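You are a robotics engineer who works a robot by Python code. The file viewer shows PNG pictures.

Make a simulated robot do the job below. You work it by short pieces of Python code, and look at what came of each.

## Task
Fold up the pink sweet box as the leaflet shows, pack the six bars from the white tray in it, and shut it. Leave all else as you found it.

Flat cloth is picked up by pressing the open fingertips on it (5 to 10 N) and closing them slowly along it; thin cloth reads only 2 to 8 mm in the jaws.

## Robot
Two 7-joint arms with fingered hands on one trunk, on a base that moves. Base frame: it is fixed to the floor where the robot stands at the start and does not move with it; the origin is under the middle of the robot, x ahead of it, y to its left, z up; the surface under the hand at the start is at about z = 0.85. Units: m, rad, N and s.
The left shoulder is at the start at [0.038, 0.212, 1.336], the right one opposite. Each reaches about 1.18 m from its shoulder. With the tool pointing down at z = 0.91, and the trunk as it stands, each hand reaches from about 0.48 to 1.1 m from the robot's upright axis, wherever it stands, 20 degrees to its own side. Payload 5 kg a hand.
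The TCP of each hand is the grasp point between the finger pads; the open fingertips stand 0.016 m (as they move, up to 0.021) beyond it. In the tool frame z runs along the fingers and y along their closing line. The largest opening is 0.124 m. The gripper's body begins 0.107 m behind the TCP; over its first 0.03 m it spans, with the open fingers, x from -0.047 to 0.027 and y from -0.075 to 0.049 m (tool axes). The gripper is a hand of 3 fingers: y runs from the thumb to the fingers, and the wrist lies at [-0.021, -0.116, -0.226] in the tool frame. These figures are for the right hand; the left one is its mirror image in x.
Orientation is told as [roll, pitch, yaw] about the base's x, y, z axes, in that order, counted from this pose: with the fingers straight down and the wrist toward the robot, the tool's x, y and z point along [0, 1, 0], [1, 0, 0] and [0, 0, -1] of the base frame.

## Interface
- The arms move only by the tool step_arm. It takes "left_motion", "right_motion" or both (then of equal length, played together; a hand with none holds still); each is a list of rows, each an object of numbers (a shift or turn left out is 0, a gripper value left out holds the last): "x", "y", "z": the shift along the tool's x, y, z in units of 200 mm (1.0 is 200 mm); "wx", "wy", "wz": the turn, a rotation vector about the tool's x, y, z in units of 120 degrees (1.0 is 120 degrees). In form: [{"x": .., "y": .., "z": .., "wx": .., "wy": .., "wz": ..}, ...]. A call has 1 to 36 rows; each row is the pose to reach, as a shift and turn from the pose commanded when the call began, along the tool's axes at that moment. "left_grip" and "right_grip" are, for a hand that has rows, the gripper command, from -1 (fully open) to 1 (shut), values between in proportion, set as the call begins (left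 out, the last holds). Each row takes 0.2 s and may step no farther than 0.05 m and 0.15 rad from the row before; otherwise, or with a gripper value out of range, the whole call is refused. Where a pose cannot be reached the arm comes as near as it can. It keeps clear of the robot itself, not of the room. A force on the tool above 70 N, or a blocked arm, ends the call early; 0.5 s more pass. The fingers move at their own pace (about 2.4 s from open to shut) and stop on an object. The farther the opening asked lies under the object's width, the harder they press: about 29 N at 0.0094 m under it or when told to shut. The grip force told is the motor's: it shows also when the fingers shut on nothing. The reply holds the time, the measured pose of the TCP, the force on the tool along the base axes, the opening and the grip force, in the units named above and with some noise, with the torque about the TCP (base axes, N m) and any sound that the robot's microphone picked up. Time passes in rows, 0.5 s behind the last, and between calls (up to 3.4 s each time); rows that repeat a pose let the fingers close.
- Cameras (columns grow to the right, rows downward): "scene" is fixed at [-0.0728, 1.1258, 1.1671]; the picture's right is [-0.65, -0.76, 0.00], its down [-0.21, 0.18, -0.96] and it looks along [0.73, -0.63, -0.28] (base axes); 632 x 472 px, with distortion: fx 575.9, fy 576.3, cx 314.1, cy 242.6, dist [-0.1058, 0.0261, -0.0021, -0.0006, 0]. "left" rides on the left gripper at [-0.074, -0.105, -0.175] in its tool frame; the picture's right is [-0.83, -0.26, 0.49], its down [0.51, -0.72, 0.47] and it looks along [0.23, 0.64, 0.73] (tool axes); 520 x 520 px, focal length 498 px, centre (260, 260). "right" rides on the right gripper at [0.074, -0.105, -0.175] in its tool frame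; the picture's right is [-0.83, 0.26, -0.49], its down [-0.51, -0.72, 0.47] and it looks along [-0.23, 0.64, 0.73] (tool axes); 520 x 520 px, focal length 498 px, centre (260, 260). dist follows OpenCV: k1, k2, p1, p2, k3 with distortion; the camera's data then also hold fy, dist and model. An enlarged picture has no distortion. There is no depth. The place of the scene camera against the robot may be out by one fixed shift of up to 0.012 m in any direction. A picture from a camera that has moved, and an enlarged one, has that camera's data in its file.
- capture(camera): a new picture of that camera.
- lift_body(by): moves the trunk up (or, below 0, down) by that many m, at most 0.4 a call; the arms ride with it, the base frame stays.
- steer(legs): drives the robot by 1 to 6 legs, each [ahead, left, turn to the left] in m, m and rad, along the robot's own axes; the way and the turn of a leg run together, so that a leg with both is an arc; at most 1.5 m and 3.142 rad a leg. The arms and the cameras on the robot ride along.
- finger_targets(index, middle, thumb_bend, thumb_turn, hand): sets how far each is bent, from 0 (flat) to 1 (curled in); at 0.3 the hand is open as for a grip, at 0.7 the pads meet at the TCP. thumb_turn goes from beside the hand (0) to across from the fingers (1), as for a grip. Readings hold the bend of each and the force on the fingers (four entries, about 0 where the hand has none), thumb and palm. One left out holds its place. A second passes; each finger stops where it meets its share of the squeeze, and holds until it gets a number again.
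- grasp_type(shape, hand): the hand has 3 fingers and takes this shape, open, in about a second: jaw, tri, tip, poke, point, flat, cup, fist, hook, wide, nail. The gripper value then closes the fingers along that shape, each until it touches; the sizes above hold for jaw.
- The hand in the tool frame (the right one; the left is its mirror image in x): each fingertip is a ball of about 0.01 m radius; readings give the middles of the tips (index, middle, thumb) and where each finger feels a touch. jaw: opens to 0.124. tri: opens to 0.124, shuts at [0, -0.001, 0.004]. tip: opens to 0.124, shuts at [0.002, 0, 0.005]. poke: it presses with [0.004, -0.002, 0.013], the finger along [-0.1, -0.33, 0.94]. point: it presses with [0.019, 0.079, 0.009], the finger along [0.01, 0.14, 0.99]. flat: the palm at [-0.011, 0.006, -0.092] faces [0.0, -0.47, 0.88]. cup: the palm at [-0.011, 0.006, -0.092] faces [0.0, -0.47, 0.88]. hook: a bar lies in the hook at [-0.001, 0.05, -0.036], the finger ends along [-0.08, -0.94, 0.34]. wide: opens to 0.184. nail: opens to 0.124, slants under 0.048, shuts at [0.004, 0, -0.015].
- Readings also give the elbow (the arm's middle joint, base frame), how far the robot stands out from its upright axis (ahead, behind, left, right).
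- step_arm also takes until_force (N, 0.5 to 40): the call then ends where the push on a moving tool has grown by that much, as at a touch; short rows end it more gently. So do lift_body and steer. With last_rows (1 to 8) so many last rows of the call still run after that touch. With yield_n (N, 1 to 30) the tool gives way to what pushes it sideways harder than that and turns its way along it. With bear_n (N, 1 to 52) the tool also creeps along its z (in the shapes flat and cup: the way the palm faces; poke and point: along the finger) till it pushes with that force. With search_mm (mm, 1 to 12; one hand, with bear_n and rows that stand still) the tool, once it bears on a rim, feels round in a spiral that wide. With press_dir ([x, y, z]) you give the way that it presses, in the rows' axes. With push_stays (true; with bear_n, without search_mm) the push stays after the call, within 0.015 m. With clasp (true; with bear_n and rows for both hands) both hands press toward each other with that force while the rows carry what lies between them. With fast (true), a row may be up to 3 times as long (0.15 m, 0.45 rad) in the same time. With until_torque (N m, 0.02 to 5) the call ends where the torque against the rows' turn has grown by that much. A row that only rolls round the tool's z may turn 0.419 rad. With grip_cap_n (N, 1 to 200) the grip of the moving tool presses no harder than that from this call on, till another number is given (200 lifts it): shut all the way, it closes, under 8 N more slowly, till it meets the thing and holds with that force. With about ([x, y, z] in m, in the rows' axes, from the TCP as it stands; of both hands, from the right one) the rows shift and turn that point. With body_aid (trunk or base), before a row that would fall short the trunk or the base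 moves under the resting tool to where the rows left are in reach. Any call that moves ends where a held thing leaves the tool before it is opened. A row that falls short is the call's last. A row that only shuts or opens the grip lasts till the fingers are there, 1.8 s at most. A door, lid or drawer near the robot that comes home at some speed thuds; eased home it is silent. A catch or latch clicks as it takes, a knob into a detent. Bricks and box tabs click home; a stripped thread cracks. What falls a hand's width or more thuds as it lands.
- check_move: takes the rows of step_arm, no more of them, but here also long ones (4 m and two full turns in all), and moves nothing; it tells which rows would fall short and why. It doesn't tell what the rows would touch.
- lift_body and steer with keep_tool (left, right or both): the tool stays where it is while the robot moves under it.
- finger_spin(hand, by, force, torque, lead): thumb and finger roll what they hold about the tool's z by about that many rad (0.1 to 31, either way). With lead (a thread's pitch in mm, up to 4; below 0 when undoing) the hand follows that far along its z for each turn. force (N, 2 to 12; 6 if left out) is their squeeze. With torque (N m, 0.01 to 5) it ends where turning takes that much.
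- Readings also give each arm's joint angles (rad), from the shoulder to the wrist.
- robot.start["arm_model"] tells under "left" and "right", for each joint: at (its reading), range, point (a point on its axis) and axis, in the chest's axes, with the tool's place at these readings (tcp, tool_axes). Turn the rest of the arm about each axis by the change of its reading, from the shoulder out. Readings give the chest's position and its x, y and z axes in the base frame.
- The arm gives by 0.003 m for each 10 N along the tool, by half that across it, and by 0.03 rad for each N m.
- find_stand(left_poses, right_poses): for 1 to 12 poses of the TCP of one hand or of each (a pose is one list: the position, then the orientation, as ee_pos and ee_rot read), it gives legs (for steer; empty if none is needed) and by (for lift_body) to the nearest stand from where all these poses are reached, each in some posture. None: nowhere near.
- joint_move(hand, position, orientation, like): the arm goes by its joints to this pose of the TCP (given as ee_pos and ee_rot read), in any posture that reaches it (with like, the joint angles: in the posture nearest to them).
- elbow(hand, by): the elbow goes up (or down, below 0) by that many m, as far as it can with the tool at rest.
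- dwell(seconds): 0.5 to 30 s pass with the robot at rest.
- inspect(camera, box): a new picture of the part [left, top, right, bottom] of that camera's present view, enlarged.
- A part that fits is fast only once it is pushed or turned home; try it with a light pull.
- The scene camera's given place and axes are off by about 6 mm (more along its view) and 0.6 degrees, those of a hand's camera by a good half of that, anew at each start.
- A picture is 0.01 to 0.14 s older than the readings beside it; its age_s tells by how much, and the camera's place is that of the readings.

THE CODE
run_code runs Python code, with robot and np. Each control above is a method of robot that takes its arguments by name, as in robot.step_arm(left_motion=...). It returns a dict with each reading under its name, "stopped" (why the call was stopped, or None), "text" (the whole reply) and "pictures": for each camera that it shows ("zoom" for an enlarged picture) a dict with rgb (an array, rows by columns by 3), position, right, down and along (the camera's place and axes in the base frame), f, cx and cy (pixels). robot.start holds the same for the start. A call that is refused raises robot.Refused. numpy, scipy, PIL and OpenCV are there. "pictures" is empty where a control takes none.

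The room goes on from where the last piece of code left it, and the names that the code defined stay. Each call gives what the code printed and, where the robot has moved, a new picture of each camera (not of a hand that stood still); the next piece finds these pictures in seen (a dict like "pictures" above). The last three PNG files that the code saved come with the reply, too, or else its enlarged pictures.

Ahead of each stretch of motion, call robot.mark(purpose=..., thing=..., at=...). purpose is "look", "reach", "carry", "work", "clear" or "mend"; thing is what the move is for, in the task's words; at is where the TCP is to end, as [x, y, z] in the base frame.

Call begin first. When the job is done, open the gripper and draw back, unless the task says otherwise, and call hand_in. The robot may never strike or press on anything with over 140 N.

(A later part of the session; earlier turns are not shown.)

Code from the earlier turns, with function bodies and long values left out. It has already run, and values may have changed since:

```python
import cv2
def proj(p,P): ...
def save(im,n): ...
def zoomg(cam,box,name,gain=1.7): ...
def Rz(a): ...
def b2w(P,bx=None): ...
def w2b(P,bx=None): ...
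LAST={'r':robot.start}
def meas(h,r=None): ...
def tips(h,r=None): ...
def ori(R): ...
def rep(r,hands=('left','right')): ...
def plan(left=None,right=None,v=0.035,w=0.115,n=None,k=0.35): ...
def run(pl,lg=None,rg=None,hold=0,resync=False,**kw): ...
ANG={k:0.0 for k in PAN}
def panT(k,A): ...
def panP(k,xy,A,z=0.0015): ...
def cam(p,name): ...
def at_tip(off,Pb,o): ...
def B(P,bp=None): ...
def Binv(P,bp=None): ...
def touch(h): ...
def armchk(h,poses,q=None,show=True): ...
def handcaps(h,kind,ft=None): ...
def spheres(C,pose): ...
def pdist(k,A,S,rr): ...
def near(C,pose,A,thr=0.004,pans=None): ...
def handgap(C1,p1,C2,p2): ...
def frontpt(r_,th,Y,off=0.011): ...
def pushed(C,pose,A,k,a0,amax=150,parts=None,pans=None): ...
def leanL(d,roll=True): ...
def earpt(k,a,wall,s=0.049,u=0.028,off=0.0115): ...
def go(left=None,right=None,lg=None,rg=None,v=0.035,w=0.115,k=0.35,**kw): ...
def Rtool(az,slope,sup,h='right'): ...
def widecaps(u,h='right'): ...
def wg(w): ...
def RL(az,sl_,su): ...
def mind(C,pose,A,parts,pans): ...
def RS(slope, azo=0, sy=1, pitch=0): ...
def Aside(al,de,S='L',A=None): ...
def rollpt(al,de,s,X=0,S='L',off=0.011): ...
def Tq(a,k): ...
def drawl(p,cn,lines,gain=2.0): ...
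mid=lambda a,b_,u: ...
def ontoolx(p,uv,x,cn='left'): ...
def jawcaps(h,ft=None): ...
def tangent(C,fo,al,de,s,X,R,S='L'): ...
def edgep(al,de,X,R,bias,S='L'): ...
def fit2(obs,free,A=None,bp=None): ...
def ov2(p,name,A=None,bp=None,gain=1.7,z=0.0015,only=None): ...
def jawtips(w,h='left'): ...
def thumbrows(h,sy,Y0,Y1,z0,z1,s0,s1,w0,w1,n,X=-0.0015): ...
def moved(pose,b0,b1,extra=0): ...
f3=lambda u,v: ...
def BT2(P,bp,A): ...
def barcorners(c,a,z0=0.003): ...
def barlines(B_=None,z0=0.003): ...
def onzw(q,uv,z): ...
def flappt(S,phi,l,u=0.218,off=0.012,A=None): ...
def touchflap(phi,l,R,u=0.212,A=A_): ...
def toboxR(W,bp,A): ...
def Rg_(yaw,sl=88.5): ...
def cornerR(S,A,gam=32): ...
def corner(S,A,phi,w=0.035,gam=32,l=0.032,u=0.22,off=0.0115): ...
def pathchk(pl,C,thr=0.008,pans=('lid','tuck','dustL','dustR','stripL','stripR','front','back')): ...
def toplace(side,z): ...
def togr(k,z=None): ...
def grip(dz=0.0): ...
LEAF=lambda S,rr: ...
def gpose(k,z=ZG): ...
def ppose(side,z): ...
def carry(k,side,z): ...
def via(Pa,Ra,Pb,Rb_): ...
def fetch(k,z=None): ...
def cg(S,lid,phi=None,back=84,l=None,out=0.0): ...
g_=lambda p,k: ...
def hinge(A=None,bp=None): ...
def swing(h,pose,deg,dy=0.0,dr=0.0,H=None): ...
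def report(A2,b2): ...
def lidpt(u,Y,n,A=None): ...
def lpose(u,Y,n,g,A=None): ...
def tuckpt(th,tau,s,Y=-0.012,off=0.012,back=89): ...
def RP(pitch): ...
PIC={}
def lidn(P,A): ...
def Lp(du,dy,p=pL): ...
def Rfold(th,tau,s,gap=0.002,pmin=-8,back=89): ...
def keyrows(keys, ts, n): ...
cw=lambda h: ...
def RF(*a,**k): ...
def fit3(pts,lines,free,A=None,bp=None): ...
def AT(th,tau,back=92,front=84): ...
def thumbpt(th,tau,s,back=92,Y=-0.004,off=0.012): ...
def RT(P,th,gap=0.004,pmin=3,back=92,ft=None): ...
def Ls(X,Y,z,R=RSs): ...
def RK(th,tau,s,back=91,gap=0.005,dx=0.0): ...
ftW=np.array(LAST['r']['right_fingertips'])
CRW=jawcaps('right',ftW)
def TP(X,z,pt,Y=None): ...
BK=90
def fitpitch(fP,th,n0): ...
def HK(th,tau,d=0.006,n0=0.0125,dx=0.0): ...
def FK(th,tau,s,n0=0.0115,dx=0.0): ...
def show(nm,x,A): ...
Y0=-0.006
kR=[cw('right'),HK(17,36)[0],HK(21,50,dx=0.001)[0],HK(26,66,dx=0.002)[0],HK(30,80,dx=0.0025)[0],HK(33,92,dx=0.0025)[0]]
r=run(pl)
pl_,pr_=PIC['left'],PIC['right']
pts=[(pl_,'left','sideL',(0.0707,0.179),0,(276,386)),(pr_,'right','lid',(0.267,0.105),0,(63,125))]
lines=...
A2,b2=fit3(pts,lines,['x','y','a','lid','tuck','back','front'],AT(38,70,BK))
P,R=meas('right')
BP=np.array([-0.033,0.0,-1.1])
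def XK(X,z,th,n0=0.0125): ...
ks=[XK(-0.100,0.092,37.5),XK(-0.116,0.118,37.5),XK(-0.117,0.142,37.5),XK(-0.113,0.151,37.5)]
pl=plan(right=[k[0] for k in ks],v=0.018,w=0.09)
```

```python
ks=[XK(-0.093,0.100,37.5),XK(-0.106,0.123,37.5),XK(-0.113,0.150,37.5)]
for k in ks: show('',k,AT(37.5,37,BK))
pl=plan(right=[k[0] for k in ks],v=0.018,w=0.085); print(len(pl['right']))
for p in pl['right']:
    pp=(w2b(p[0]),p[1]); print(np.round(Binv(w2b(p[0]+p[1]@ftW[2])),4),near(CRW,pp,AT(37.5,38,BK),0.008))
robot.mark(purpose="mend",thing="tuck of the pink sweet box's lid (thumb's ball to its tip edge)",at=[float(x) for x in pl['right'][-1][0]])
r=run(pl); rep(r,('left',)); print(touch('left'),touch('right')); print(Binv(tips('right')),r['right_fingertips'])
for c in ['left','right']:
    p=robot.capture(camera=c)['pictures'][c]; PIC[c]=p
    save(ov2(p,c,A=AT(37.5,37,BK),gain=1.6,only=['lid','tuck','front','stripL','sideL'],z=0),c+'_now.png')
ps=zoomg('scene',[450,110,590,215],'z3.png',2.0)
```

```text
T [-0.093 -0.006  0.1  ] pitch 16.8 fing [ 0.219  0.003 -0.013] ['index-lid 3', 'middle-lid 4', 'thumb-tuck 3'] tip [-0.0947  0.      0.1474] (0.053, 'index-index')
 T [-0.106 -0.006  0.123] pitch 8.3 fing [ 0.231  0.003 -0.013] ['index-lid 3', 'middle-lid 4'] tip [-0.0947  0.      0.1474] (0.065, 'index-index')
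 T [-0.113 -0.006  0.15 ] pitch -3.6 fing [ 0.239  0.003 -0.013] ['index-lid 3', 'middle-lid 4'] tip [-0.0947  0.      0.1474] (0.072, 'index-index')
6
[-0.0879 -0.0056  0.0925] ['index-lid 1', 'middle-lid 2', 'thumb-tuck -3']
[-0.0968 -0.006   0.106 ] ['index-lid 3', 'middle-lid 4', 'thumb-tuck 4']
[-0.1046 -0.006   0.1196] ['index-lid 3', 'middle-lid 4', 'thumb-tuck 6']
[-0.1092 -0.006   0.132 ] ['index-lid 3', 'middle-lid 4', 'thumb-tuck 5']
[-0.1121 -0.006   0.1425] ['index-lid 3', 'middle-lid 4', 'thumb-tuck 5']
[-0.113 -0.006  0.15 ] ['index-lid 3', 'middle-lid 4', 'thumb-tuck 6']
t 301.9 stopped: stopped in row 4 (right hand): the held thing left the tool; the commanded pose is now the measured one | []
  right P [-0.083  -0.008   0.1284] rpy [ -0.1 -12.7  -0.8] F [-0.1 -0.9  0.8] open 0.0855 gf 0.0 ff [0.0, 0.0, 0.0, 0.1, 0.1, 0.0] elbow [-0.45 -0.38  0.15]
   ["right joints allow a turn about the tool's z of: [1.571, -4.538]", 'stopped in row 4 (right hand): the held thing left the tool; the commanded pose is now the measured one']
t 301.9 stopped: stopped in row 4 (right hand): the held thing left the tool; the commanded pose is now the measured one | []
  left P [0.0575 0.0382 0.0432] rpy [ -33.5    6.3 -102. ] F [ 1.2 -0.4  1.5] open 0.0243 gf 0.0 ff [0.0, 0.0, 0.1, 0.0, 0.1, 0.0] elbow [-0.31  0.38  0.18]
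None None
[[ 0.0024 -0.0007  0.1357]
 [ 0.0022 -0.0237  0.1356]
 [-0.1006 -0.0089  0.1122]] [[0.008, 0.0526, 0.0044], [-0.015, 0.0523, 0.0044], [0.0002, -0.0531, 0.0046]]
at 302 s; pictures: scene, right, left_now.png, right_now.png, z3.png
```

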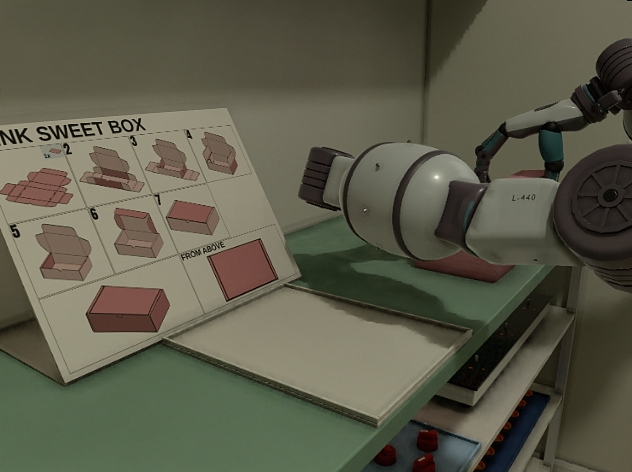

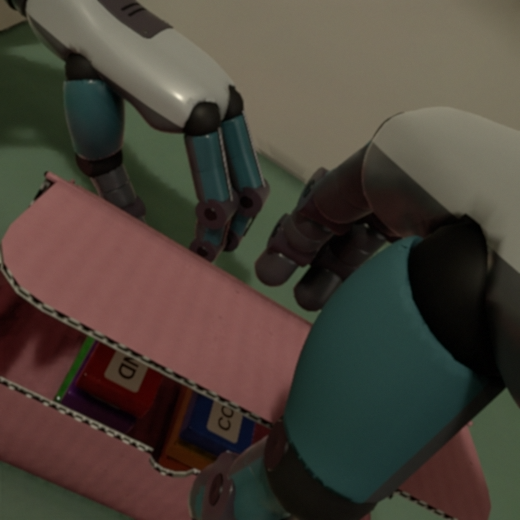

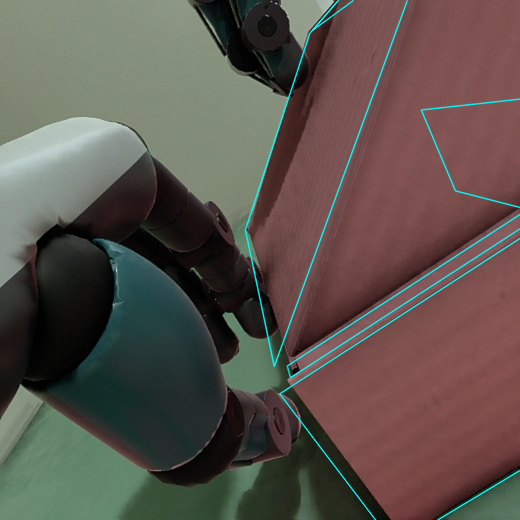

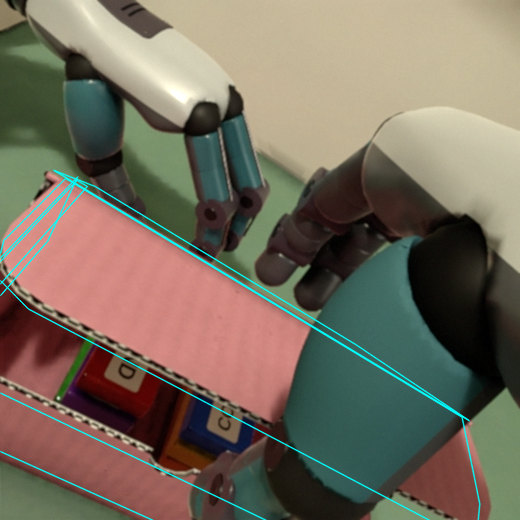

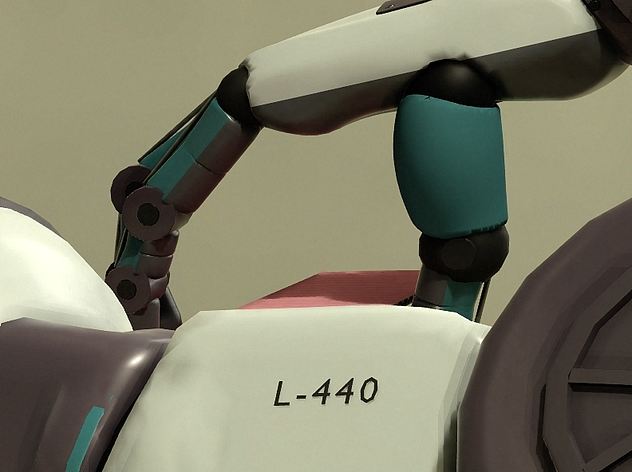

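```python
pl_,pr_=PIC['left'],PIC['right']
pts=[(pl_,'left','sideL',(0.0707,0.179),0,(288,383)),(pr_,'right','lid',(0.267,0.105),0,(49,173)),(pr_,'right','lid',(0.267,-0.105),0,(470,423)),(pl_,'left','lid',(0.267,-0.105),0,(311,30))]
lines=[(pr_,'right','tuck',(0.324,0.1),(0.324,-0.1),0,[(30,294),(150,358),(270,422),(430,504)]),
(pr_,'right','front',(-0.1325,0.1),(-0.1325,-0.1),0.0015,[(3,381),(80,417),(150,450)]),
(pr_,'right','base',(-0.0705,0.1),(-0.0705,-0.1),0,[(3,460),(130,518)]),
(pl_,'left','lid',(0.1325,0.105),(0.267,0.105),0,[(330,240),(416,3)]),
(pl_,'left','lid',(0.1325,-0.105),(0.267,-0.105),0,[(262,190),(290,95)]),
(pl_,'left','sideL',(0.0707,0.116),(0.0707,0.179),0,[(335,448),(388,517)])]
A2,b2=fit3(pts,lines,['x','y','a','lid','tuck','back','front'],AT(37,37,BK))
print('theta',180-A2['back']-A2['lid'],'hinge',hinge(A2,b2),'tip',Binv(B(panP('tuck',(0.324,0),A2,z=0)[0],b2)),'L index',Binv(tips('left'),b2)[0])
save(ov2(pr_,'right',A2,b2,gain=1.7,only=['lid','tuck','front','stripL'],z=0),'z3.png')
pz2=zoomg('right',[380,380,520,520],'z2.png',1.8)
```

```text
fit {'x': -35.6, 'y': 0.4, 'a': -0.7, 'lid': 51.0, 'tuck': 30.9, 'back': 91.0, 'front': 90.2} res mm [ 0.7  1.3  0.   0.   0.4  0.2  0.3 -0.1 -0.1  0.1  0.3 -0.3  0.2 -0.  -0.2 -0.4  0.6  0.1  0.4  1.1 -0.4 -0.2  0.1]
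theta 37.96727616127787 hinge [ 0.0323 -0.0004  0.065 ] tip [-0.0972 -0.0004  0.1563] L index [0.081  0.0185 0.0523]
at 302 s; pictures: z3.png, z2.png
```

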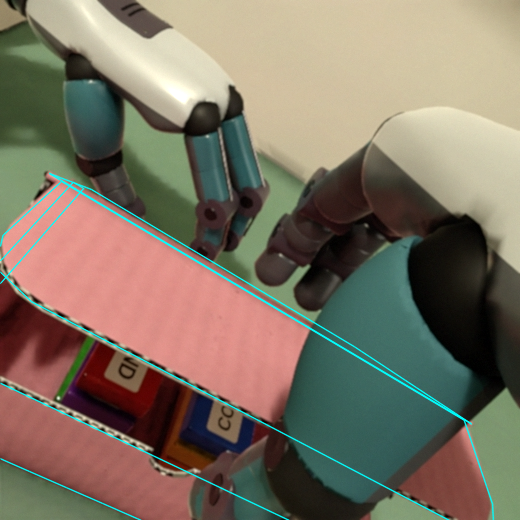

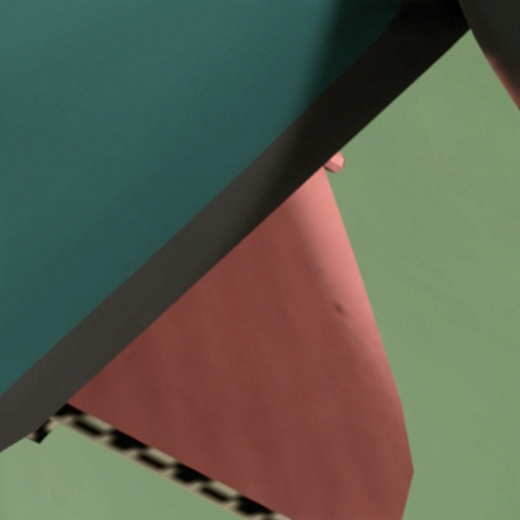

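```python
BP=np.array([-0.0356,0.0004,-0.7]); exb=Rz(np.radians(BP[2]))[:,0]; eyb=Rz(np.radians(BP[2]))[:,1]; BK=91
ANG.update(back=BK,lid=180-BK-38,tuck=31,front=90)
ftW=np.array(LAST['r']['right_fingertips']); CRW=jawcaps('right',ftW)
print(panP('tuck',(0.324,0),ANG,z=0), Binv(tips('right'))[2])
ks=[XK(-0.107,0.135,39,0.0135),XK(-0.1095,0.1605,39,0.0135)]
for k in ks: show('',k,ANG)
pl=plan(right=[k[0] for k in ks],v=0.018,w=0.095); print(len(pl['right']))
for p in pl['right']:
    pp=(w2b(p[0]),p[1]); print(np.round(Binv(w2b(p[0]+p[1]@ftW[2])),4),near(CRW,pp,ANG,0.008))
r=run(pl); print(touch('left'),touch('right')); print(Binv(tips('right')),r['right_fingertips'])
p=robot.capture(camera='right')['pictures']['right']; PIC['right']=p
save(ov2(p,'right',gain=1.6,only=['lid','tuck','front','stripL'],z=0),'right_now.png')
ps=zoomg('scene',[480,120,580,195],'z3.png',2.0)
```

```text
[[-0.0945  0.      0.1562]] [-0.0981 -0.0086  0.1122]
 T [-0.107 -0.006  0.135] pitch 3.0 fing [ 0.234  0.002 -0.014] ['thumb-tuck 4'] tip [-0.0947  0.      0.1547] (0.07, 'index-index')
 T [-0.1095 -0.006   0.1605] pitch -9.2 fing [ 0.239  0.002 -0.014] ['thumb-tuck 3'] tip [-0.0947  0.      0.1547] (0.072, 'index-index')
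5
[-0.1023 -0.0072  0.121 ] ['index-lid 6', 'middle-lid 6', 'thumb-tuck 5']
[-0.1063 -0.0061  0.1321] ['index-lid 6', 'middle-lid 6', 'thumb-tuck 5']
[-0.1084 -0.006   0.1433] ['index-lid 6', 'middle-lid 6', 'thumb-tuck 3']
[-0.1094 -0.006   0.1532] ['index-lid 6', 'middle-lid 6', 'thumb-tuck 2']
[-0.1095 -0.006   0.1605] ['index-lid 6', 'middle-lid 6', 'thumb-tuck 3']
t 303.4 stopped: None | []
  right P [-0.0925 -0.0028  0.1547] rpy [ 0.3  9.4 -0.6] F [ 0.5  0.2 -0.2] open 0.0855 gf 0.1 ff [0.0, 0.1, 0.0, 0.0, 0.1, 0.0] elbow [-0.38 -0.34  0.17]
   ["right joints allow a turn about the tool's z of: [1.745, -4.014]"]
None None
[[-0.0057  0.0042  0.1418]
 [-0.006  -0.0188  0.1418]
 [-0.1114 -0.0042  0.1594]] [[0.008, 0.0526, 0.0044], [-0.015, 0.0523, 0.0044], [-0.0002, -0.0545, 0.0043]]
at 303 s; pictures: scene, right, right_now.png, z3.png
```

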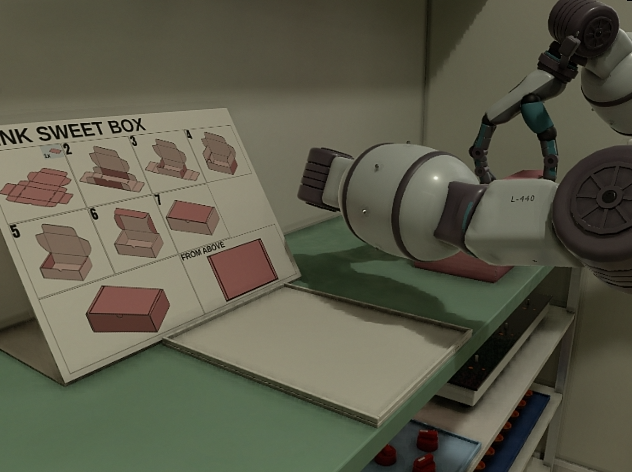

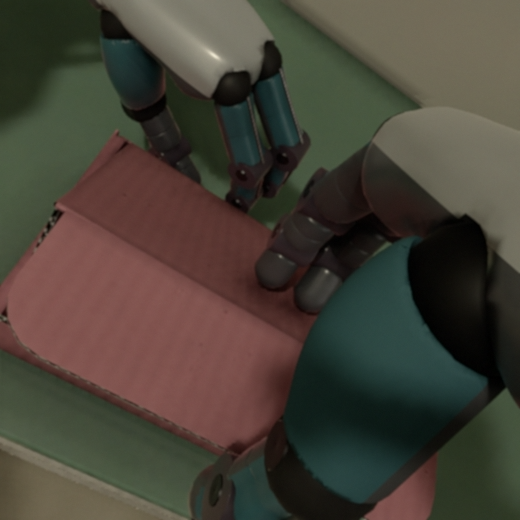

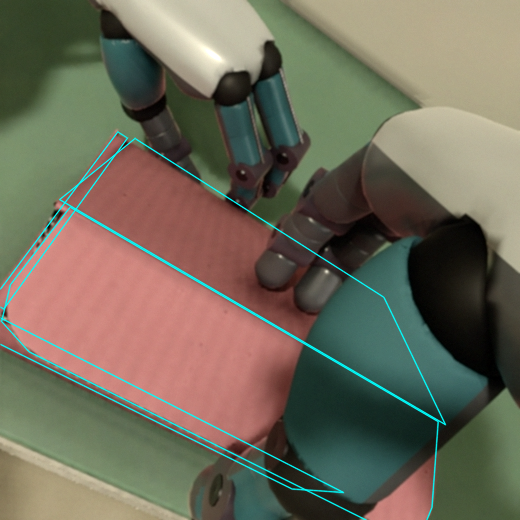

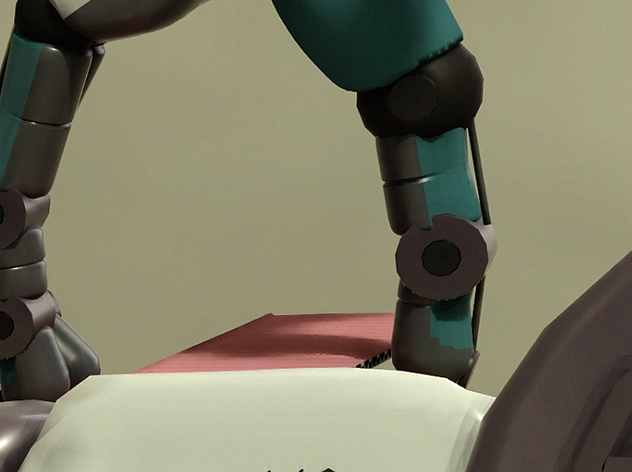

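```python
im=ov2(ps,'scene',gain=2.0,only=['lid','tuck'],z=0); q=cam(ps,'scene')
for P,c in[(tips('right')[2],(255,0,0)),(B(panP('tuck',(0.324,-0.004),ANG,z=0)[0]),(255,255,0)),(tips('right')[0],(255,0,0))]:
    uv=proj(q,b2w(P)); d=(b2w(P)-q['position'])@q['along']; print(uv,q['f']/d/1000)
    cv2.circle(im,tuple(np.round(uv).astype(int).tolist()),int(0.0105*q['f']/d) if c[1]==0 else 3,c,1)
save(im,'z3.png')
pr_=PIC['right']
pts=[(pr_,'right','lid',(0.267,0.105),0,(56,205)),(pr_,'right','sideL',(0.0707,0.179),0,(116,131))]
lines=[(pr_,'right','tuck',(0.324,0.1),(0.324,-0.1),0,[(40,355),(130,402),(230,452)]),(pr_,'right','lid',(0.267,0.1),(0.267,-0.1),0,[(100,228),(200,285),(300,342)])]
A2,b2=fit3(pts,lines,['x','y','lid','tuck'])
print('tip',Binv(B(panP('tuck',(0.324,0),A2,z=0)[0],b2)))
```

```text
[442.7078 351.7498] 3.7304768781330067
[376.2151 357.463 ] 3.6890981842529116
[ 40.7038 381.6802] 3.507897811535964
fit {'x': -39.5, 'y': -0.0, 'lid': 50.1, 'tuck': 30.2} res mm [ 0.4 -0.9 -0.   0.  -0.4  0.2  0.2  0.1 -0.3 -0.7]
tip [-0.0969 -0.0005  0.1595]
at 303 s; pictures: z3.png
```

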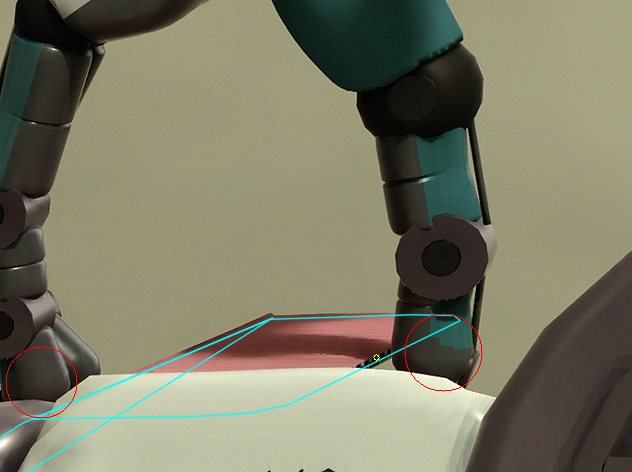

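```python
ftW=np.array(LAST['r']['right_fingertips']); CRW=jawcaps('right',ftW)
def EK(th,tau,dx=0.0,sh=0.0,n0=0.014,al=25):
    T=panP('tuck',(0.324,Y0),AT(th,tau,BK),z=0.0)[0]; a=np.radians(al)
    p,pt,f=fitpitch(lambda pt:B(T+0.0105*np.array([-np.cos(a),0,np.sin(a)])+[dx,0,0]),th,n0)
    return (p[0]+sh*exb+np.array([0.0015,0,0.001]),p[1]),pt,f
ks=[EK(38.8,30.5,0.0005),EK(39.3,40,0.001),EK(39.3,52,0.0015,0.001),EK(39,66,0.002,0.003),EK(38.5,78,0.0025,0.0035),EK(38,90,0.0025,0.0035)]
for k in ks: print(np.round(Binv(w2b(b2w(k[0][0])+k[0][1]@ftW[2])),4),round(k[1],1),np.round(k[2],3))
pl={'right':keyrows([cw('right')]+[k[0] for k in ks],[0,1.5,3.3,5,6.8,8.4,10.5],11)}
robot.mark(purpose="work",thing="tuck of the pink sweet box's lid (fold it by its tip edge)",at=[float(x) for x in pl['right'][-1][0]])
r=run(pl); rep(r,('left',)); print(touch('left'),touch('right')); print(Binv(tips('right')),r['right_fingertips'])
for c in ['left','right']:
    p=robot.capture(camera=c)['pictures'][c]; PIC[c]=p
    save(ov2(p,c,A=AT(38,90,BK,90),bp=BP+[0.0035,0,0],gain=1.6,only=['lid','tuck','front','stripL','sideL'],z=0),c+'_now.png')
```

```text
[-0.1006 -0.006   0.1644] -10.0 [ 0.233  0.002 -0.02 ]
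[-0.1002 -0.006   0.1564] -9.5 [ 0.228  0.002 -0.014]
[-0.0976 -0.006   0.1445] -4.3 [ 0.225  0.002 -0.014]
[-0.0911 -0.006   0.1305] 0.8 [ 0.218  0.002 -0.014]
[-0.0843 -0.006   0.1191] 3.9 [ 0.209  0.002 -0.014]
[-0.0764 -0.006   0.1092] 5.5 [ 0.199  0.002 -0.014]
t 306.0 stopped: None | []
  right P [-0.0589 -0.0035  0.1165] rpy [-0.1 -5.1 -0.6] F [-3.9 -0.1  1.2] open 0.0847 gf 0.0 ff [0.1, 0.0, 0.0, 0.0, 3.8, 0.0] elbow [-0.42 -0.36  0.15]
   ["right joints allow a turn about the tool's z of: [0.524, -4.189]"]
t 306.0 stopped: None | []
  left P [0.0578 0.0411 0.0412] rpy [ -33.5    6.5 -101.8] F [ 4.2  0.7 -0.7] open 0.0249 gf 0.2 ff [4.1, 0.1, 0.0, 0.0, 0.0, 0.0] elbow [-0.31  0.38  0.18]
[[-0.0168, 0.0286, -0.0016], None, None] [None, None, [-0.0006, -0.0438, 0.0097]]
[[ 0.0295  0.0039  0.1168]
 [ 0.0292 -0.0191  0.1168]
 [-0.0749 -0.005   0.1078]] [[0.008, 0.0526, 0.0044], [-0.015, 0.0523, 0.0044], [-0.0008, -0.0522, 0.0041]]
at 306 s; pictures: scene, right, left_now.png, right_now.png
```

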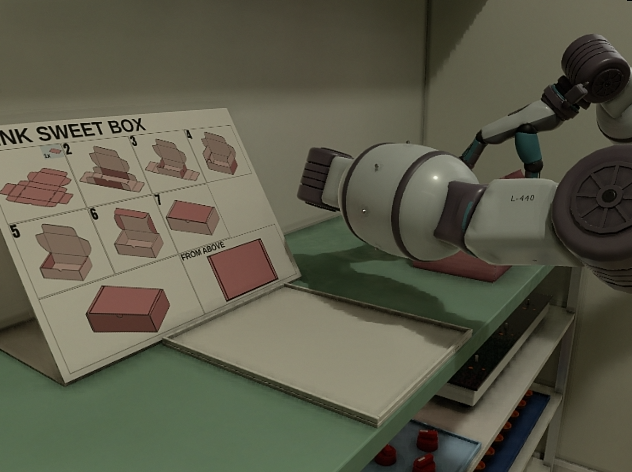

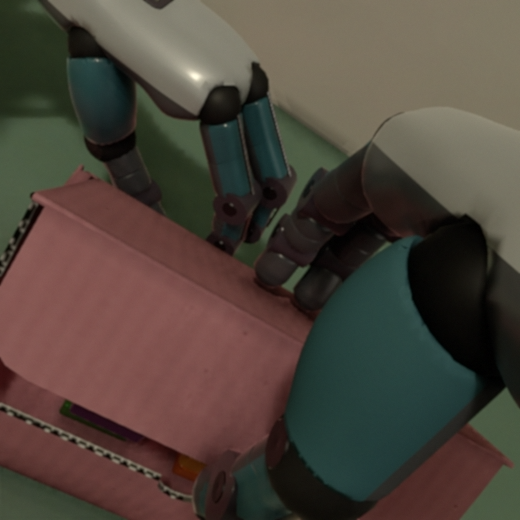

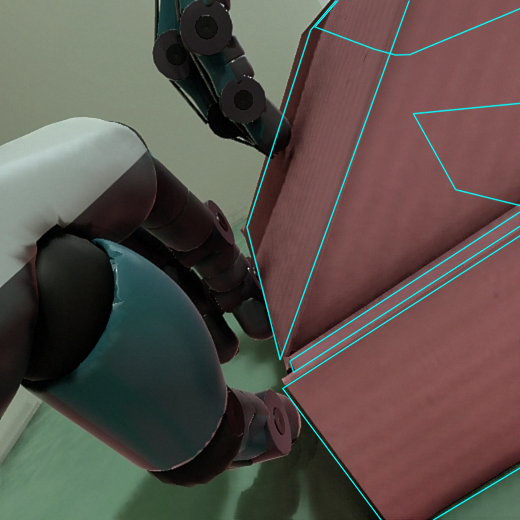

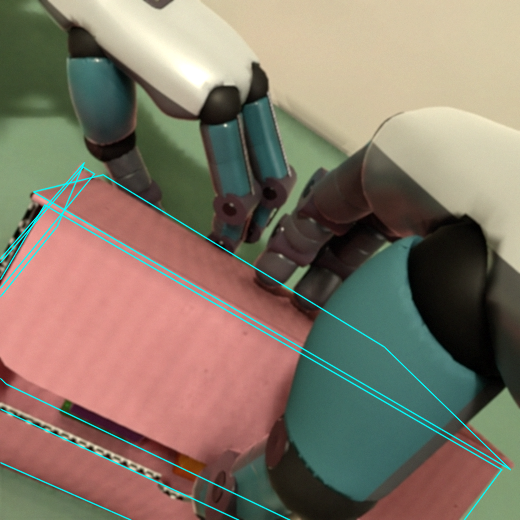

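```python
pl_,pr_=PIC['left'],PIC['right']
pts=[(pl_,'left','sideL',(0.0707,0.179),0,(283,384)),(pr_,'right','sideL',(0.0707,0.179),0,(81,166)),(pr_,'right','lid',(0.267,0.105),0,(32,193)),(pr_,'right','lid',(0.267,-0.105),0,(513,463)),(pl_,'left','lid',(0.267,-0.105),0,(303,32))]
lines=[(pr_,'right','tuck',(0.324,0.1),(0.324,-0.1),0,[(20,373),(110,417),(200,462)]),
(pr_,'right','front',(-0.1325,0.1),(-0.1325,-0.1),0.0015,[(3,408),(80,442),(150,474)]),
(pr_,'right','base',(-0.0705,0.1),(-0.0705,-0.1),0,[(3,468),(110,518)]),
(pl_,'left','lid',(0.1325,-0.105),(0.267,-0.105),0,[(258,190),(284,95)]),
(pl_,'left','sideL',(0.0707,0.116),(0.0707,0.179),0,[(330,446),(384,517)])]
A2,b2=fit3(pts,lines,['x','y','a','lid','tuck','back','front'],AT(38,88,BK,90))
print('theta',180-A2['back']-A2['lid'],'hinge',hinge(A2,b2),'tip',panP('tuck',(0.324,0),A2,z=0)[0])
R_,t_=panT('tuck',A2); print('thumb on tuck',(Binv(tips('right'),b2)[2]-t_)@R_); R_,t_=panT('lid',A2); print('fingers on lid',(Binv(tips('right'),b2)[:2]-t_)@R_)
pz=zoomg('right',[120,420,220,520],'z1.png',2.0)
q=cam(pr_,'right')
for u,v in[(158,477),(165,489),(186,498)]:
    ray=q['along']+q['right']*(u-q['cx'])/q['f']+q['down']*(v-q['cy'])/q['f']; o=Binv(w2b(q['position']),b2); d=Binv(w2b(q['position']+ray),b2)-o
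    print(np.round(o+d*(-0.069-o[0])/d[0],4))
```

```text
fit {'x': -32.4, 'y': -0.2, 'a': 0.1, 'lid': 51.3, 'tuck': 94.2, 'back': 90.1, 'front': 90.6} res mm [ 1.4  0.2  0.3 -1.2  1.6 -0.6 -0.1 -0.1  1.4 -0.5 -0.6 -0.1  0.7  0.1 -0.1  0.   0.2  2.2  1.3 -0.9 -0.8 -0.5]
theta 38.54789707493306 hinge [ 0.0365 -0.0001  0.065 ] tip [-0.0697  0.      0.1026]
thumb on tuck [ 0.3245 -0.0034 -0.0099]
fingers on lid [[ 0.198   0.0041 -0.0125]
 [ 0.1985 -0.0189 -0.0122]]
[-0.069   0.0131  0.0674]
[-0.069   0.0055  0.0579]
[-0.069  -0.0049  0.0583]
at 306 s; pictures: z1.png
```

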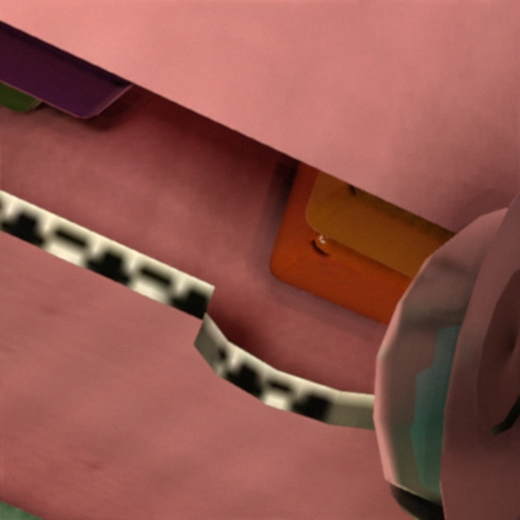

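```python
BP=np.array([-0.0324,0.0,-0.2]); exb=Rz(np.radians(BP[2]))[:,0]; eyb=Rz(np.radians(BP[2]))[:,1]; BK=90
ANG.update(back=BK,lid=180-BK-38.5,tuck=94,front=90)
ftW=np.array(LAST['r']['right_fingertips']); CRW=jawcaps('right',ftW); Y0=-0.002
pLs=(w2b(meas('left')[0]),meas('left')[1])
ks=[FK(38,98,.052,0.0100,0.001),FK(36.5,103,.045,0.0085,0.0015),FK(33,108,.039,0.008,0.002)]
for k,a in zip(ks,[(38,98),(36.5,103),(33,108)]): show(a,k,AT(*a,BK,90))
print(np.round(Binv(tips('right')),4), ori(meas('right')[1]))
```

```text
(38, 98) T [-0.0719 -0.002   0.1085] pitch -0.0 fing [ 0.188  0.007 -0.01 ] ['index-lid 1', 'middle-lid 1', 'thumb-tuck -1'] tip [-0.0655  0.      0.0984] (0.025, 'index-index')
(36.5, 103) T [-0.0661 -0.002   0.1083] pitch -4.2 fing [ 0.178  0.007 -0.009] ['index-lid -1', 'middle-lid -1', 'thumb-tuck -2'] tip [-0.0618  0.      0.0927] (0.016, 'index-index')
(33, 108) T [-0.063  -0.002   0.1036] pitch -4.8 fing [ 0.172  0.007 -0.008] ['index-lid -1', 'middle-lid -1', 'thumb-tuck -2'] tip [-0.0586  0.      0.0832] (0.011, 'index-index')
[[ 0.0263  0.004   0.1168]
 [ 0.0259 -0.019   0.1168]
 [-0.0781 -0.004   0.1078]] [-0.1 -5.1 -0.6]
at 306 s; pictures: none, as the robot has not moved
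```

```python
p0=cw('right'); p1=(p0[0]+0.0025*exb+0.002*eyb+np.array([0,0,-0.003]),p0[1])
pl={'right':keyrows([p0,p1],[0,1],5)}
robot.mark(purpose="work",thing="tuck of the pink sweet box's lid (fold it past square)",at=[float(x) for x in pl['right'][-1][0]])
r=run(pl,rg=wg(0.060),hold=2); rep(r,('left',)); print(touch('left'),touch('right')); print(Binv(tips('right')),r['right_fingertips'])
for c in ['left','right']:
    p=robot.capture(camera=c)['pictures'][c]; PIC[c]=p
    save(ov2(p,c,A=AT(34,108,BK,90),gain=1.6,only=['lid','tuck','front','stripL','sideL'],z=0),c+'_now.png')
```

```text
t 307.9 stopped: None | []
  right P [-0.0554 -0.0027  0.1154] rpy [ 0.  -5.6 -0.7] F [-3.  -2.1  3.7] open 0.0731 gf 5.2 ff [2.3, 1.5, 0.0, 0.1, 3.5, 0.0] elbow [-0.42 -0.36  0.15]
   ["right joints allow a turn about the tool's z of: [0.524, -4.189]"]
t 307.9 stopped: None | []
  left P [0.058  0.0411 0.0412] rpy [ -33.5    6.5 -101.8] F [3.1 1.6 0.5] open 0.0251 gf 0.1 ff [2.9, 0.0, 0.0, 0.1, 0.0, 0.0] elbow [-0.31  0.38  0.18]
[[-0.0179, 0.0288, -0.0026], None, None] [[0.0078, 0.0376, 0.0109], [-0.0195, 0.0427, 0.0146], [-0.0014, -0.0431, 0.0084]]
[[ 0.0216  0.0041  0.1144]
 [ 0.0228 -0.0191  0.1145]
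 [-0.0726 -0.0032  0.1077]] [[0.0073, 0.0442, 0.0053], [-0.0159, 0.0456, 0.0053], [-0.0008, -0.0501, 0.0029]]
at 308 s; pictures: scene, right, left_now.png, right_now.png
```

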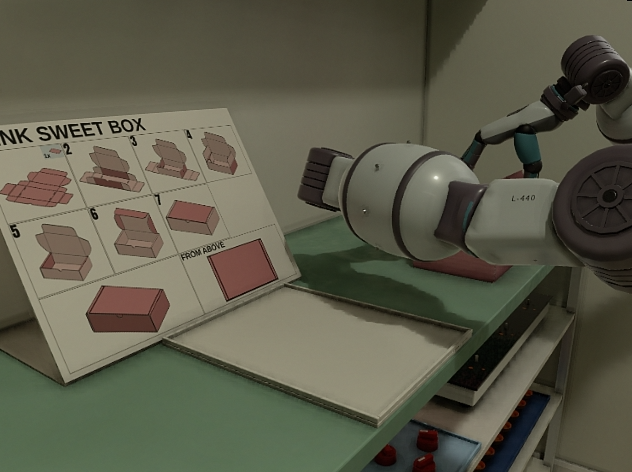

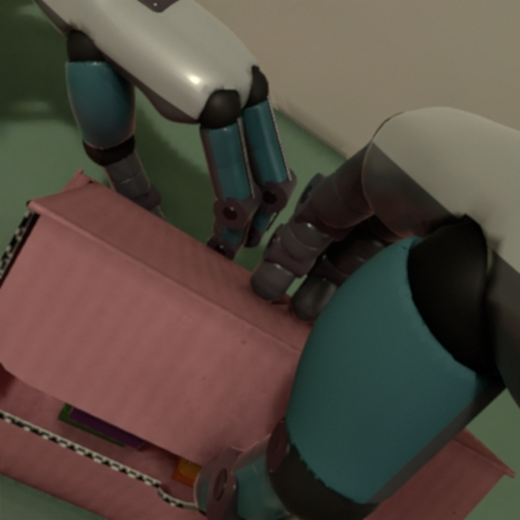

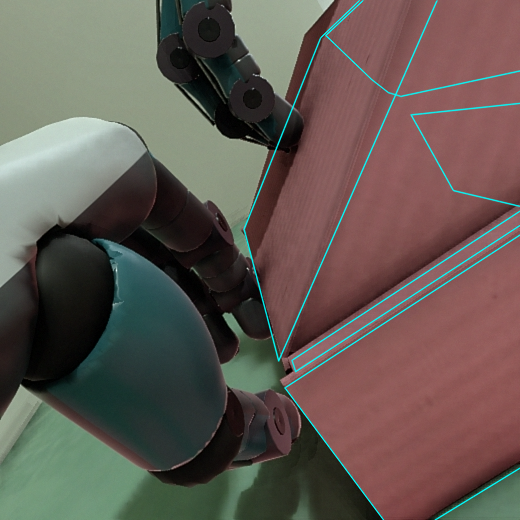

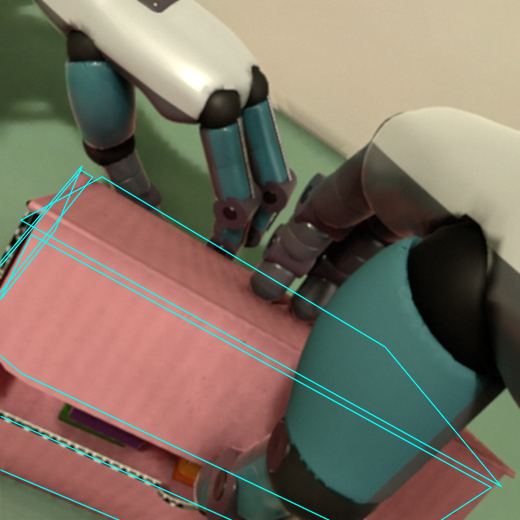

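```python
r=robot.dwell(seconds=2.0); rep(r); print(touch('left'),touch('right')); print(Binv(tips('right')),r['right_fingertips'])
for c in ['left','right']:
    p=robot.capture(camera=c)['pictures'][c]; PIC[c]=p
    save(ov2(p,c,A=AT(34,108,BK,90),gain=1.6,only=['lid','tuck','front','stripL','sideL'],z=0),c+'_now.png')
```

```text
t 309.9 stopped: None | []
  left P [0.0583 0.041  0.0412] rpy [ -33.5    6.5 -101.8] F [ 1.9 -0.1  0.4] open 0.0252 gf 0.1 ff [2.9, 0.0, 0.0, 0.0, 0.0, 0.0] elbow [-0.31  0.38  0.18]
  right P [-0.055  -0.0026  0.115 ] rpy [ 0.  -5.6 -0.7] F [-1.1 -0.6  1.9] open 0.0707 gf 5.2 ff [2.1, 1.8, 0.0, 0.0, 3.6, 0.1] elbow [-0.42 -0.36  0.15]
[[-0.0168, 0.0289, -0.0034], None, None] [[0.0079, 0.0372, 0.0108], [-0.0208, 0.0422, 0.0155], [-0.0008, -0.0411, 0.0087]]
[[ 0.0188  0.0049  0.1144]
 [ 0.0232 -0.019   0.1141]
 [-0.0709 -0.0033  0.1081]] [[0.0079, 0.0411, 0.0046], [-0.0159, 0.0456, 0.0053], [-0.001, -0.0488, 0.0022]]
at 310 s; pictures: scene, left_now.png, right_now.png
```

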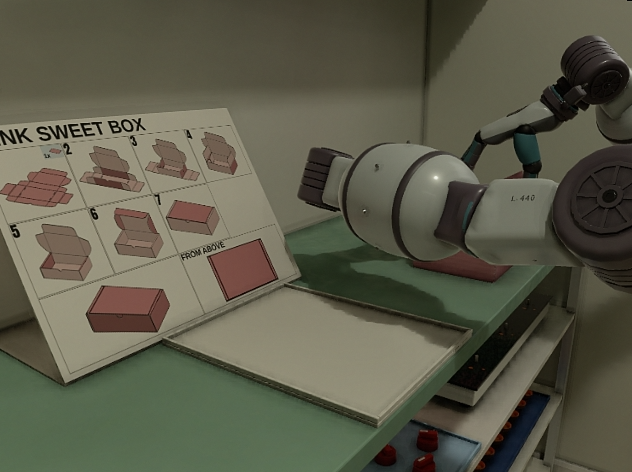

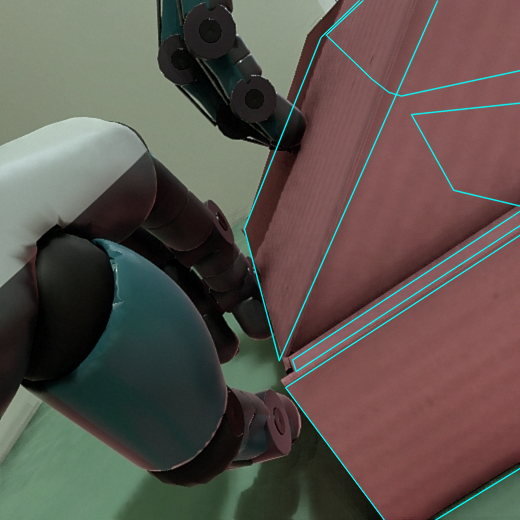

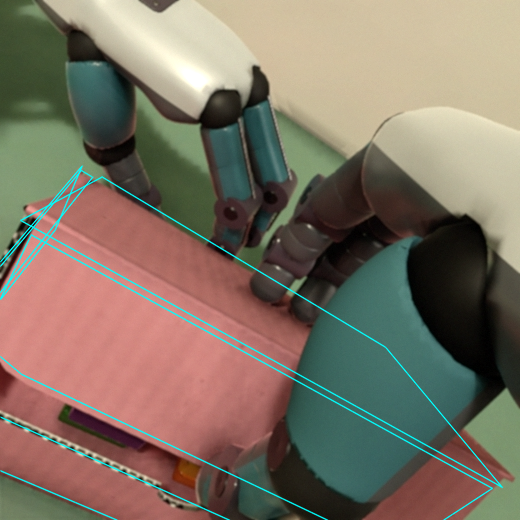

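```python
pl_,pr_=PIC['left'],PIC['right']
pz=zoomg('right',[0,150,260,410],'z1.png',1.8); pz2=zoomg('right',[400,400,520,520],'z2.png',1.8)
pts=[(pl_,'left','sideL',(0.0707,0.179),0,(282,384)),(pr_,'right','sideL',(0.0707,0.179),0,(81,169)),(pr_,'right','lid',(0.267,0.105),0,(25,206)),(pr_,'right','lid',(0.267,-0.105),0,(515,477)),(pl_,'left','lid',(0.267,-0.105),0,(306,33))]
lines=[(pr_,'right','tuck',(0.324,0.1),(0.324,-0.1),0,[(20,377),(110,421),(195,463)]),
(pr_,'right','front',(-0.1325,0.1),(-0.1325,-0.1),0.0015,[(3,416),(80,451),(150,483)]),
(pr_,'right','base',(-0.0705,0.1),(-0.0705,-0.1),0,[(3,474),(100,519)]),
(pl_,'left','sideL',(0.0707,0.116),(0.0707,0.179),0,[(330,446),(382,517)])]
A2,b2=fit3(pts,lines,['x','y','a','lid','tuck','back','front'],AT(37,100,BK,90))
print('theta',180-A2['back']-A2['lid'],'hinge',hinge(A2,b2),'tip',panP('tuck',(0.324,0),A2,z=0)[0])
R_,t_=panT('tuck',A2); print('thumb on tuck',(Binv(tips('right'),b2)[2]-t_)@R_); R_,t_=panT('lid',A2); print('fingers on lid',(Binv(tips('right'),b2)[:2]-t_)@R_)
print('cmd-meas',cw('right')[0]-w2b(meas('right')[0]))
```

```text
fit {'x': -32.7, 'y': -0.8, 'a': -0.0, 'lid': 52.1, 'tuck': 99.8, 'back': 90.8, 'front': 89.5} res mm [ 1.3  0.2  0.5 -1.2  2.  -0.3 -0.4 -0.4  3.3 -0.5 -0.5 -0.   0.6 -0.2 -0.   0.2  0.   1.8 -0.5 -0.7]
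theta 37.05684394156206 hinge [ 0.0354 -0.0008  0.065 ] tip [-0.0667  0.      0.096 ]
thumb on tuck [ 0.3151 -0.0023 -0.0091]
fingers on lid [[ 0.2013  0.0056 -0.0085]
 [ 0.1977 -0.0183 -0.0108]]
cmd-meas [-0.0007 -0.0005  0.0007]
at 310 s; pictures: z1.png, z2.png
```

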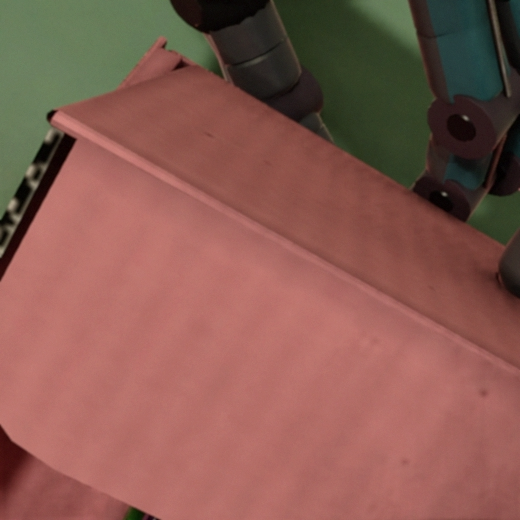

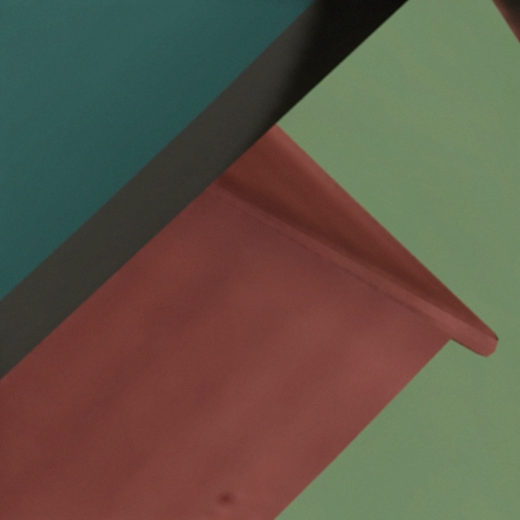

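```python
BP=np.array([-0.0327,-0.0005,-0.1]); exb=Rz(np.radians(BP[2]))[:,0]; eyb=Rz(np.radians(BP[2]))[:,1]; BK=90.5
ANG.update(back=BK,lid=180-BK-37,tuck=100,front=90)
ftW=np.array(LAST['r']['right_fingertips']); CRW=jawcaps('right',ftW); Y0=-0.001
aa=[(34,106,.043),(30,110,.039),(25,110,.038),(19.5,105,.037)]
ks=[FK(*a,0.0072,0.001) for a in aa]
for k,a in zip(ks,aa): show(a,k,AT(a[0],a[1],BK,90))
pl={'right':keyrows([cw('right')]+[k[0] for k in ks],[0,2.5,5,7.2,10],10)}
robot.mark(purpose="work",thing="lid of the pink sweet box (tuck in behind the front wall)",at=[float(x) for x in pl['right'][-1][0]])
r=run(pl); rep(r,('left',)); print(touch('left'),touch('right')); print(Binv(tips('right')),r['right_fingertips'])
for c in ['left','right']:
    p=robot.capture(camera=c)['pictures'][c]; PIC[c]=p
    save(ov2(p,c,A=AT(19.5,105,BK,90),gain=1.6,only=['lid','tuck','front','stripL','sideL'],z=0),c+'_now.png')
```

```text
(34, 106, 0.043) T [-0.0663 -0.001   0.1029] pitch 3.4 fing [ 0.192  0.008 -0.007] ['index-lid -2', 'middle-lid -0', 'thumb-tuck -1'] tip [-0.0607  0.      0.086 ] (0.031, 'index-index')
(30, 110, 0.039) T [-0.0651 -0.001   0.0958] pitch 4.4 fing [ 0.188  0.008 -0.007] ['index-lid -2', 'middle-lid -0', 'thumb-tuck -1'] tip [-0.0579  0.      0.0761] (0.028, 'index-index')
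(25, 110, 0.038) T [-0.0672 -0.001   0.085 ] pitch 8.8 fing [ 0.188  0.008 -0.007] ['index-lid -2', 'middle-lid -0', 'thumb-tuck -1'] tip [-0.0584  0.      0.0651] (0.031, 'index-index')
(19.5, 105, 0.037) T [-0.0717 -0.001   0.0739] pitch 13.6 fing [ 0.191  0.008 -0.007] ['index-lid -2', 'middle-lid -0', 'thumb-front -2', 'thumb-tuck -1'] tip [-0.0628  0.      0.0531] (0.037, 'index-index')
t 312.4 stopped: None | []
  right P [-0.057   0.0013  0.0878] rpy [ -0.1 -14.3   0.2] F [-0.3 -0.5  4.6] open 0.0677 gf 5.0 ff [2.0, 5.5, 0.0, 0.1, 3.5, 0.0] elbow [-0.45 -0.37  0.14]
   ["right joints allow a turn about the tool's z of: [1.745, -4.363]"]
t 312.4 stopped: None | []
  left P [0.0582 0.0411 0.0413] rpy [ -33.5    6.5 -101.8] F [2.7 1.1 0. ] open 0.0249 gf 0.0 ff [2.8, 0.0, 0.1, 0.1, 0.0, 0.1] elbow [-0.31  0.38  0.19]
[[-0.0168, 0.0293, -0.0019], None, None] [[0.008, 0.0362, 0.0113], [-0.017, 0.0422, 0.0154], [-0.0009, -0.0389, 0.0064]]
[[ 0.0156  0.0094  0.092 ]
 [ 0.0199 -0.0141  0.0939]
 [-0.0683  0.0002  0.0717]] [[0.0075, 0.0397, 0.0058], [-0.0161, 0.0443, 0.0051], [-0.0013, -0.0466, 0.0047]]
at 312 s; pictures: scene, right, left_now.png, right_now.png
```

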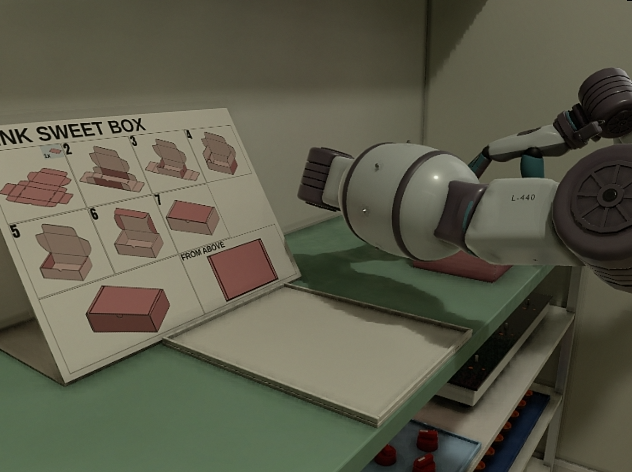

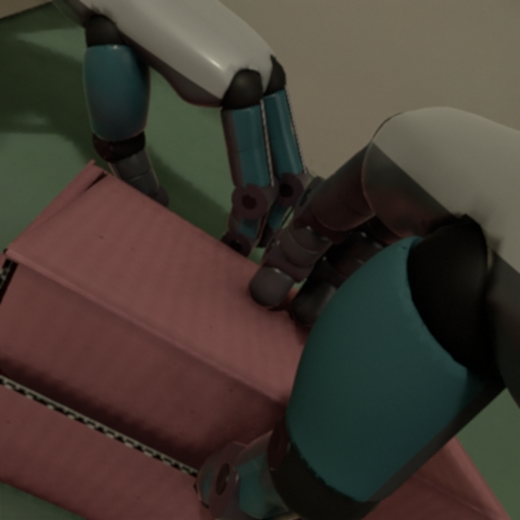

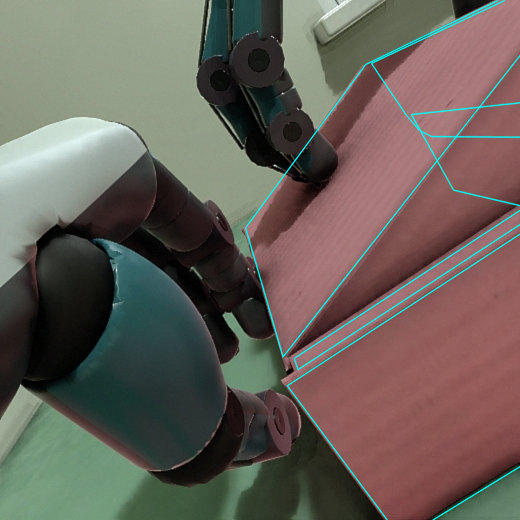

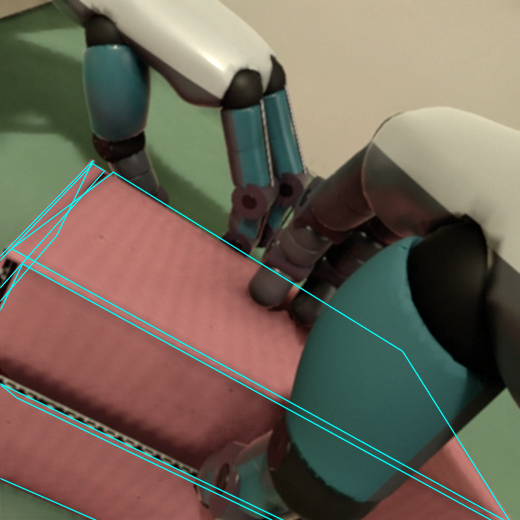

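```python
ANG.update(back=BK,lid=180-BK-19.5,tuck=108,front=90)
WE=0.076; ftE=jawtips(WE,'right'); CRE=jawcaps('right',ftE)
def LK(th,r_,n,pt,Y=0.004):
    P=B(panP('lid',(0.1325+r_,Y),AT(th,90,BK),z=-n)[0]); return at_tip(ftE[:2].mean(0)*[0,1,1],P,RP(pt))
print(np.round(lidn(tips('right'),ANG),4))
aa=[(19.5,0.068,0.0125,14),(18,0.088,0.0115,15),(12,0.102,0.009,15),(5,0.108,0.008,15),(-0.5,0.108,0.008,15)]
ks=[LK(*a,Y=0.001) for a in aa]
pl=plan(right=ks,v=0.010,k=0.4); print(len(pl['right']))
for p in pl['right']:
    pp=(w2b(p[0]),p[1]); print(np.round(Binv(w2b(p[0]+ftE@p[1].T))[[0,2]],4).tolist(),near(CRE,pp,AT(0,90,BK,90),0.004,pans=['front']))
armchk('right',[ks[-1]])
```

```text
[[ 0.1914  0.0094 -0.0063]
 [ 0.1879 -0.0141 -0.0095]
 [ 0.2636  0.0002  0.0408]]
9
[[0.0173, 0.0086, 0.0977], [-0.0771, 0.0006, 0.0761]] ['thumb-front 2']
[[0.0096, 0.009, 0.1011], [-0.0847, 0.001, 0.0792]] []
[[-0.0, 0.009, 0.1034], [-0.0941, 0.001, 0.0807]] []
[[-0.0106, 0.009, 0.1048], [-0.1045, 0.001, 0.0813]] []
[[-0.0211, 0.009, 0.1019], [-0.115, 0.001, 0.0783]] []
[[-0.0299, 0.009, 0.096], [-0.1238, 0.001, 0.0724]] []
[[-0.0365, 0.009, 0.0883], [-0.1303, 0.001, 0.0647]] []
[[-0.0389, 0.009, 0.0806], [-0.1327, 0.001, 0.057]] []
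[[-0.0395, 0.009, 0.0739], [-0.1333, 0.001, 0.0503]] []
right [-0.12   0.001  0.066] err 0.000 0.000 marg 0.26 [ 0.66  0.61 -0.83  2.25 -0.04 -1.46  0.98] elbow [-0.5  -0.38  0.11] wrist [-0.29 -0.02  0.25]
at 312 s; pictures: none, as the robot has not moved
```

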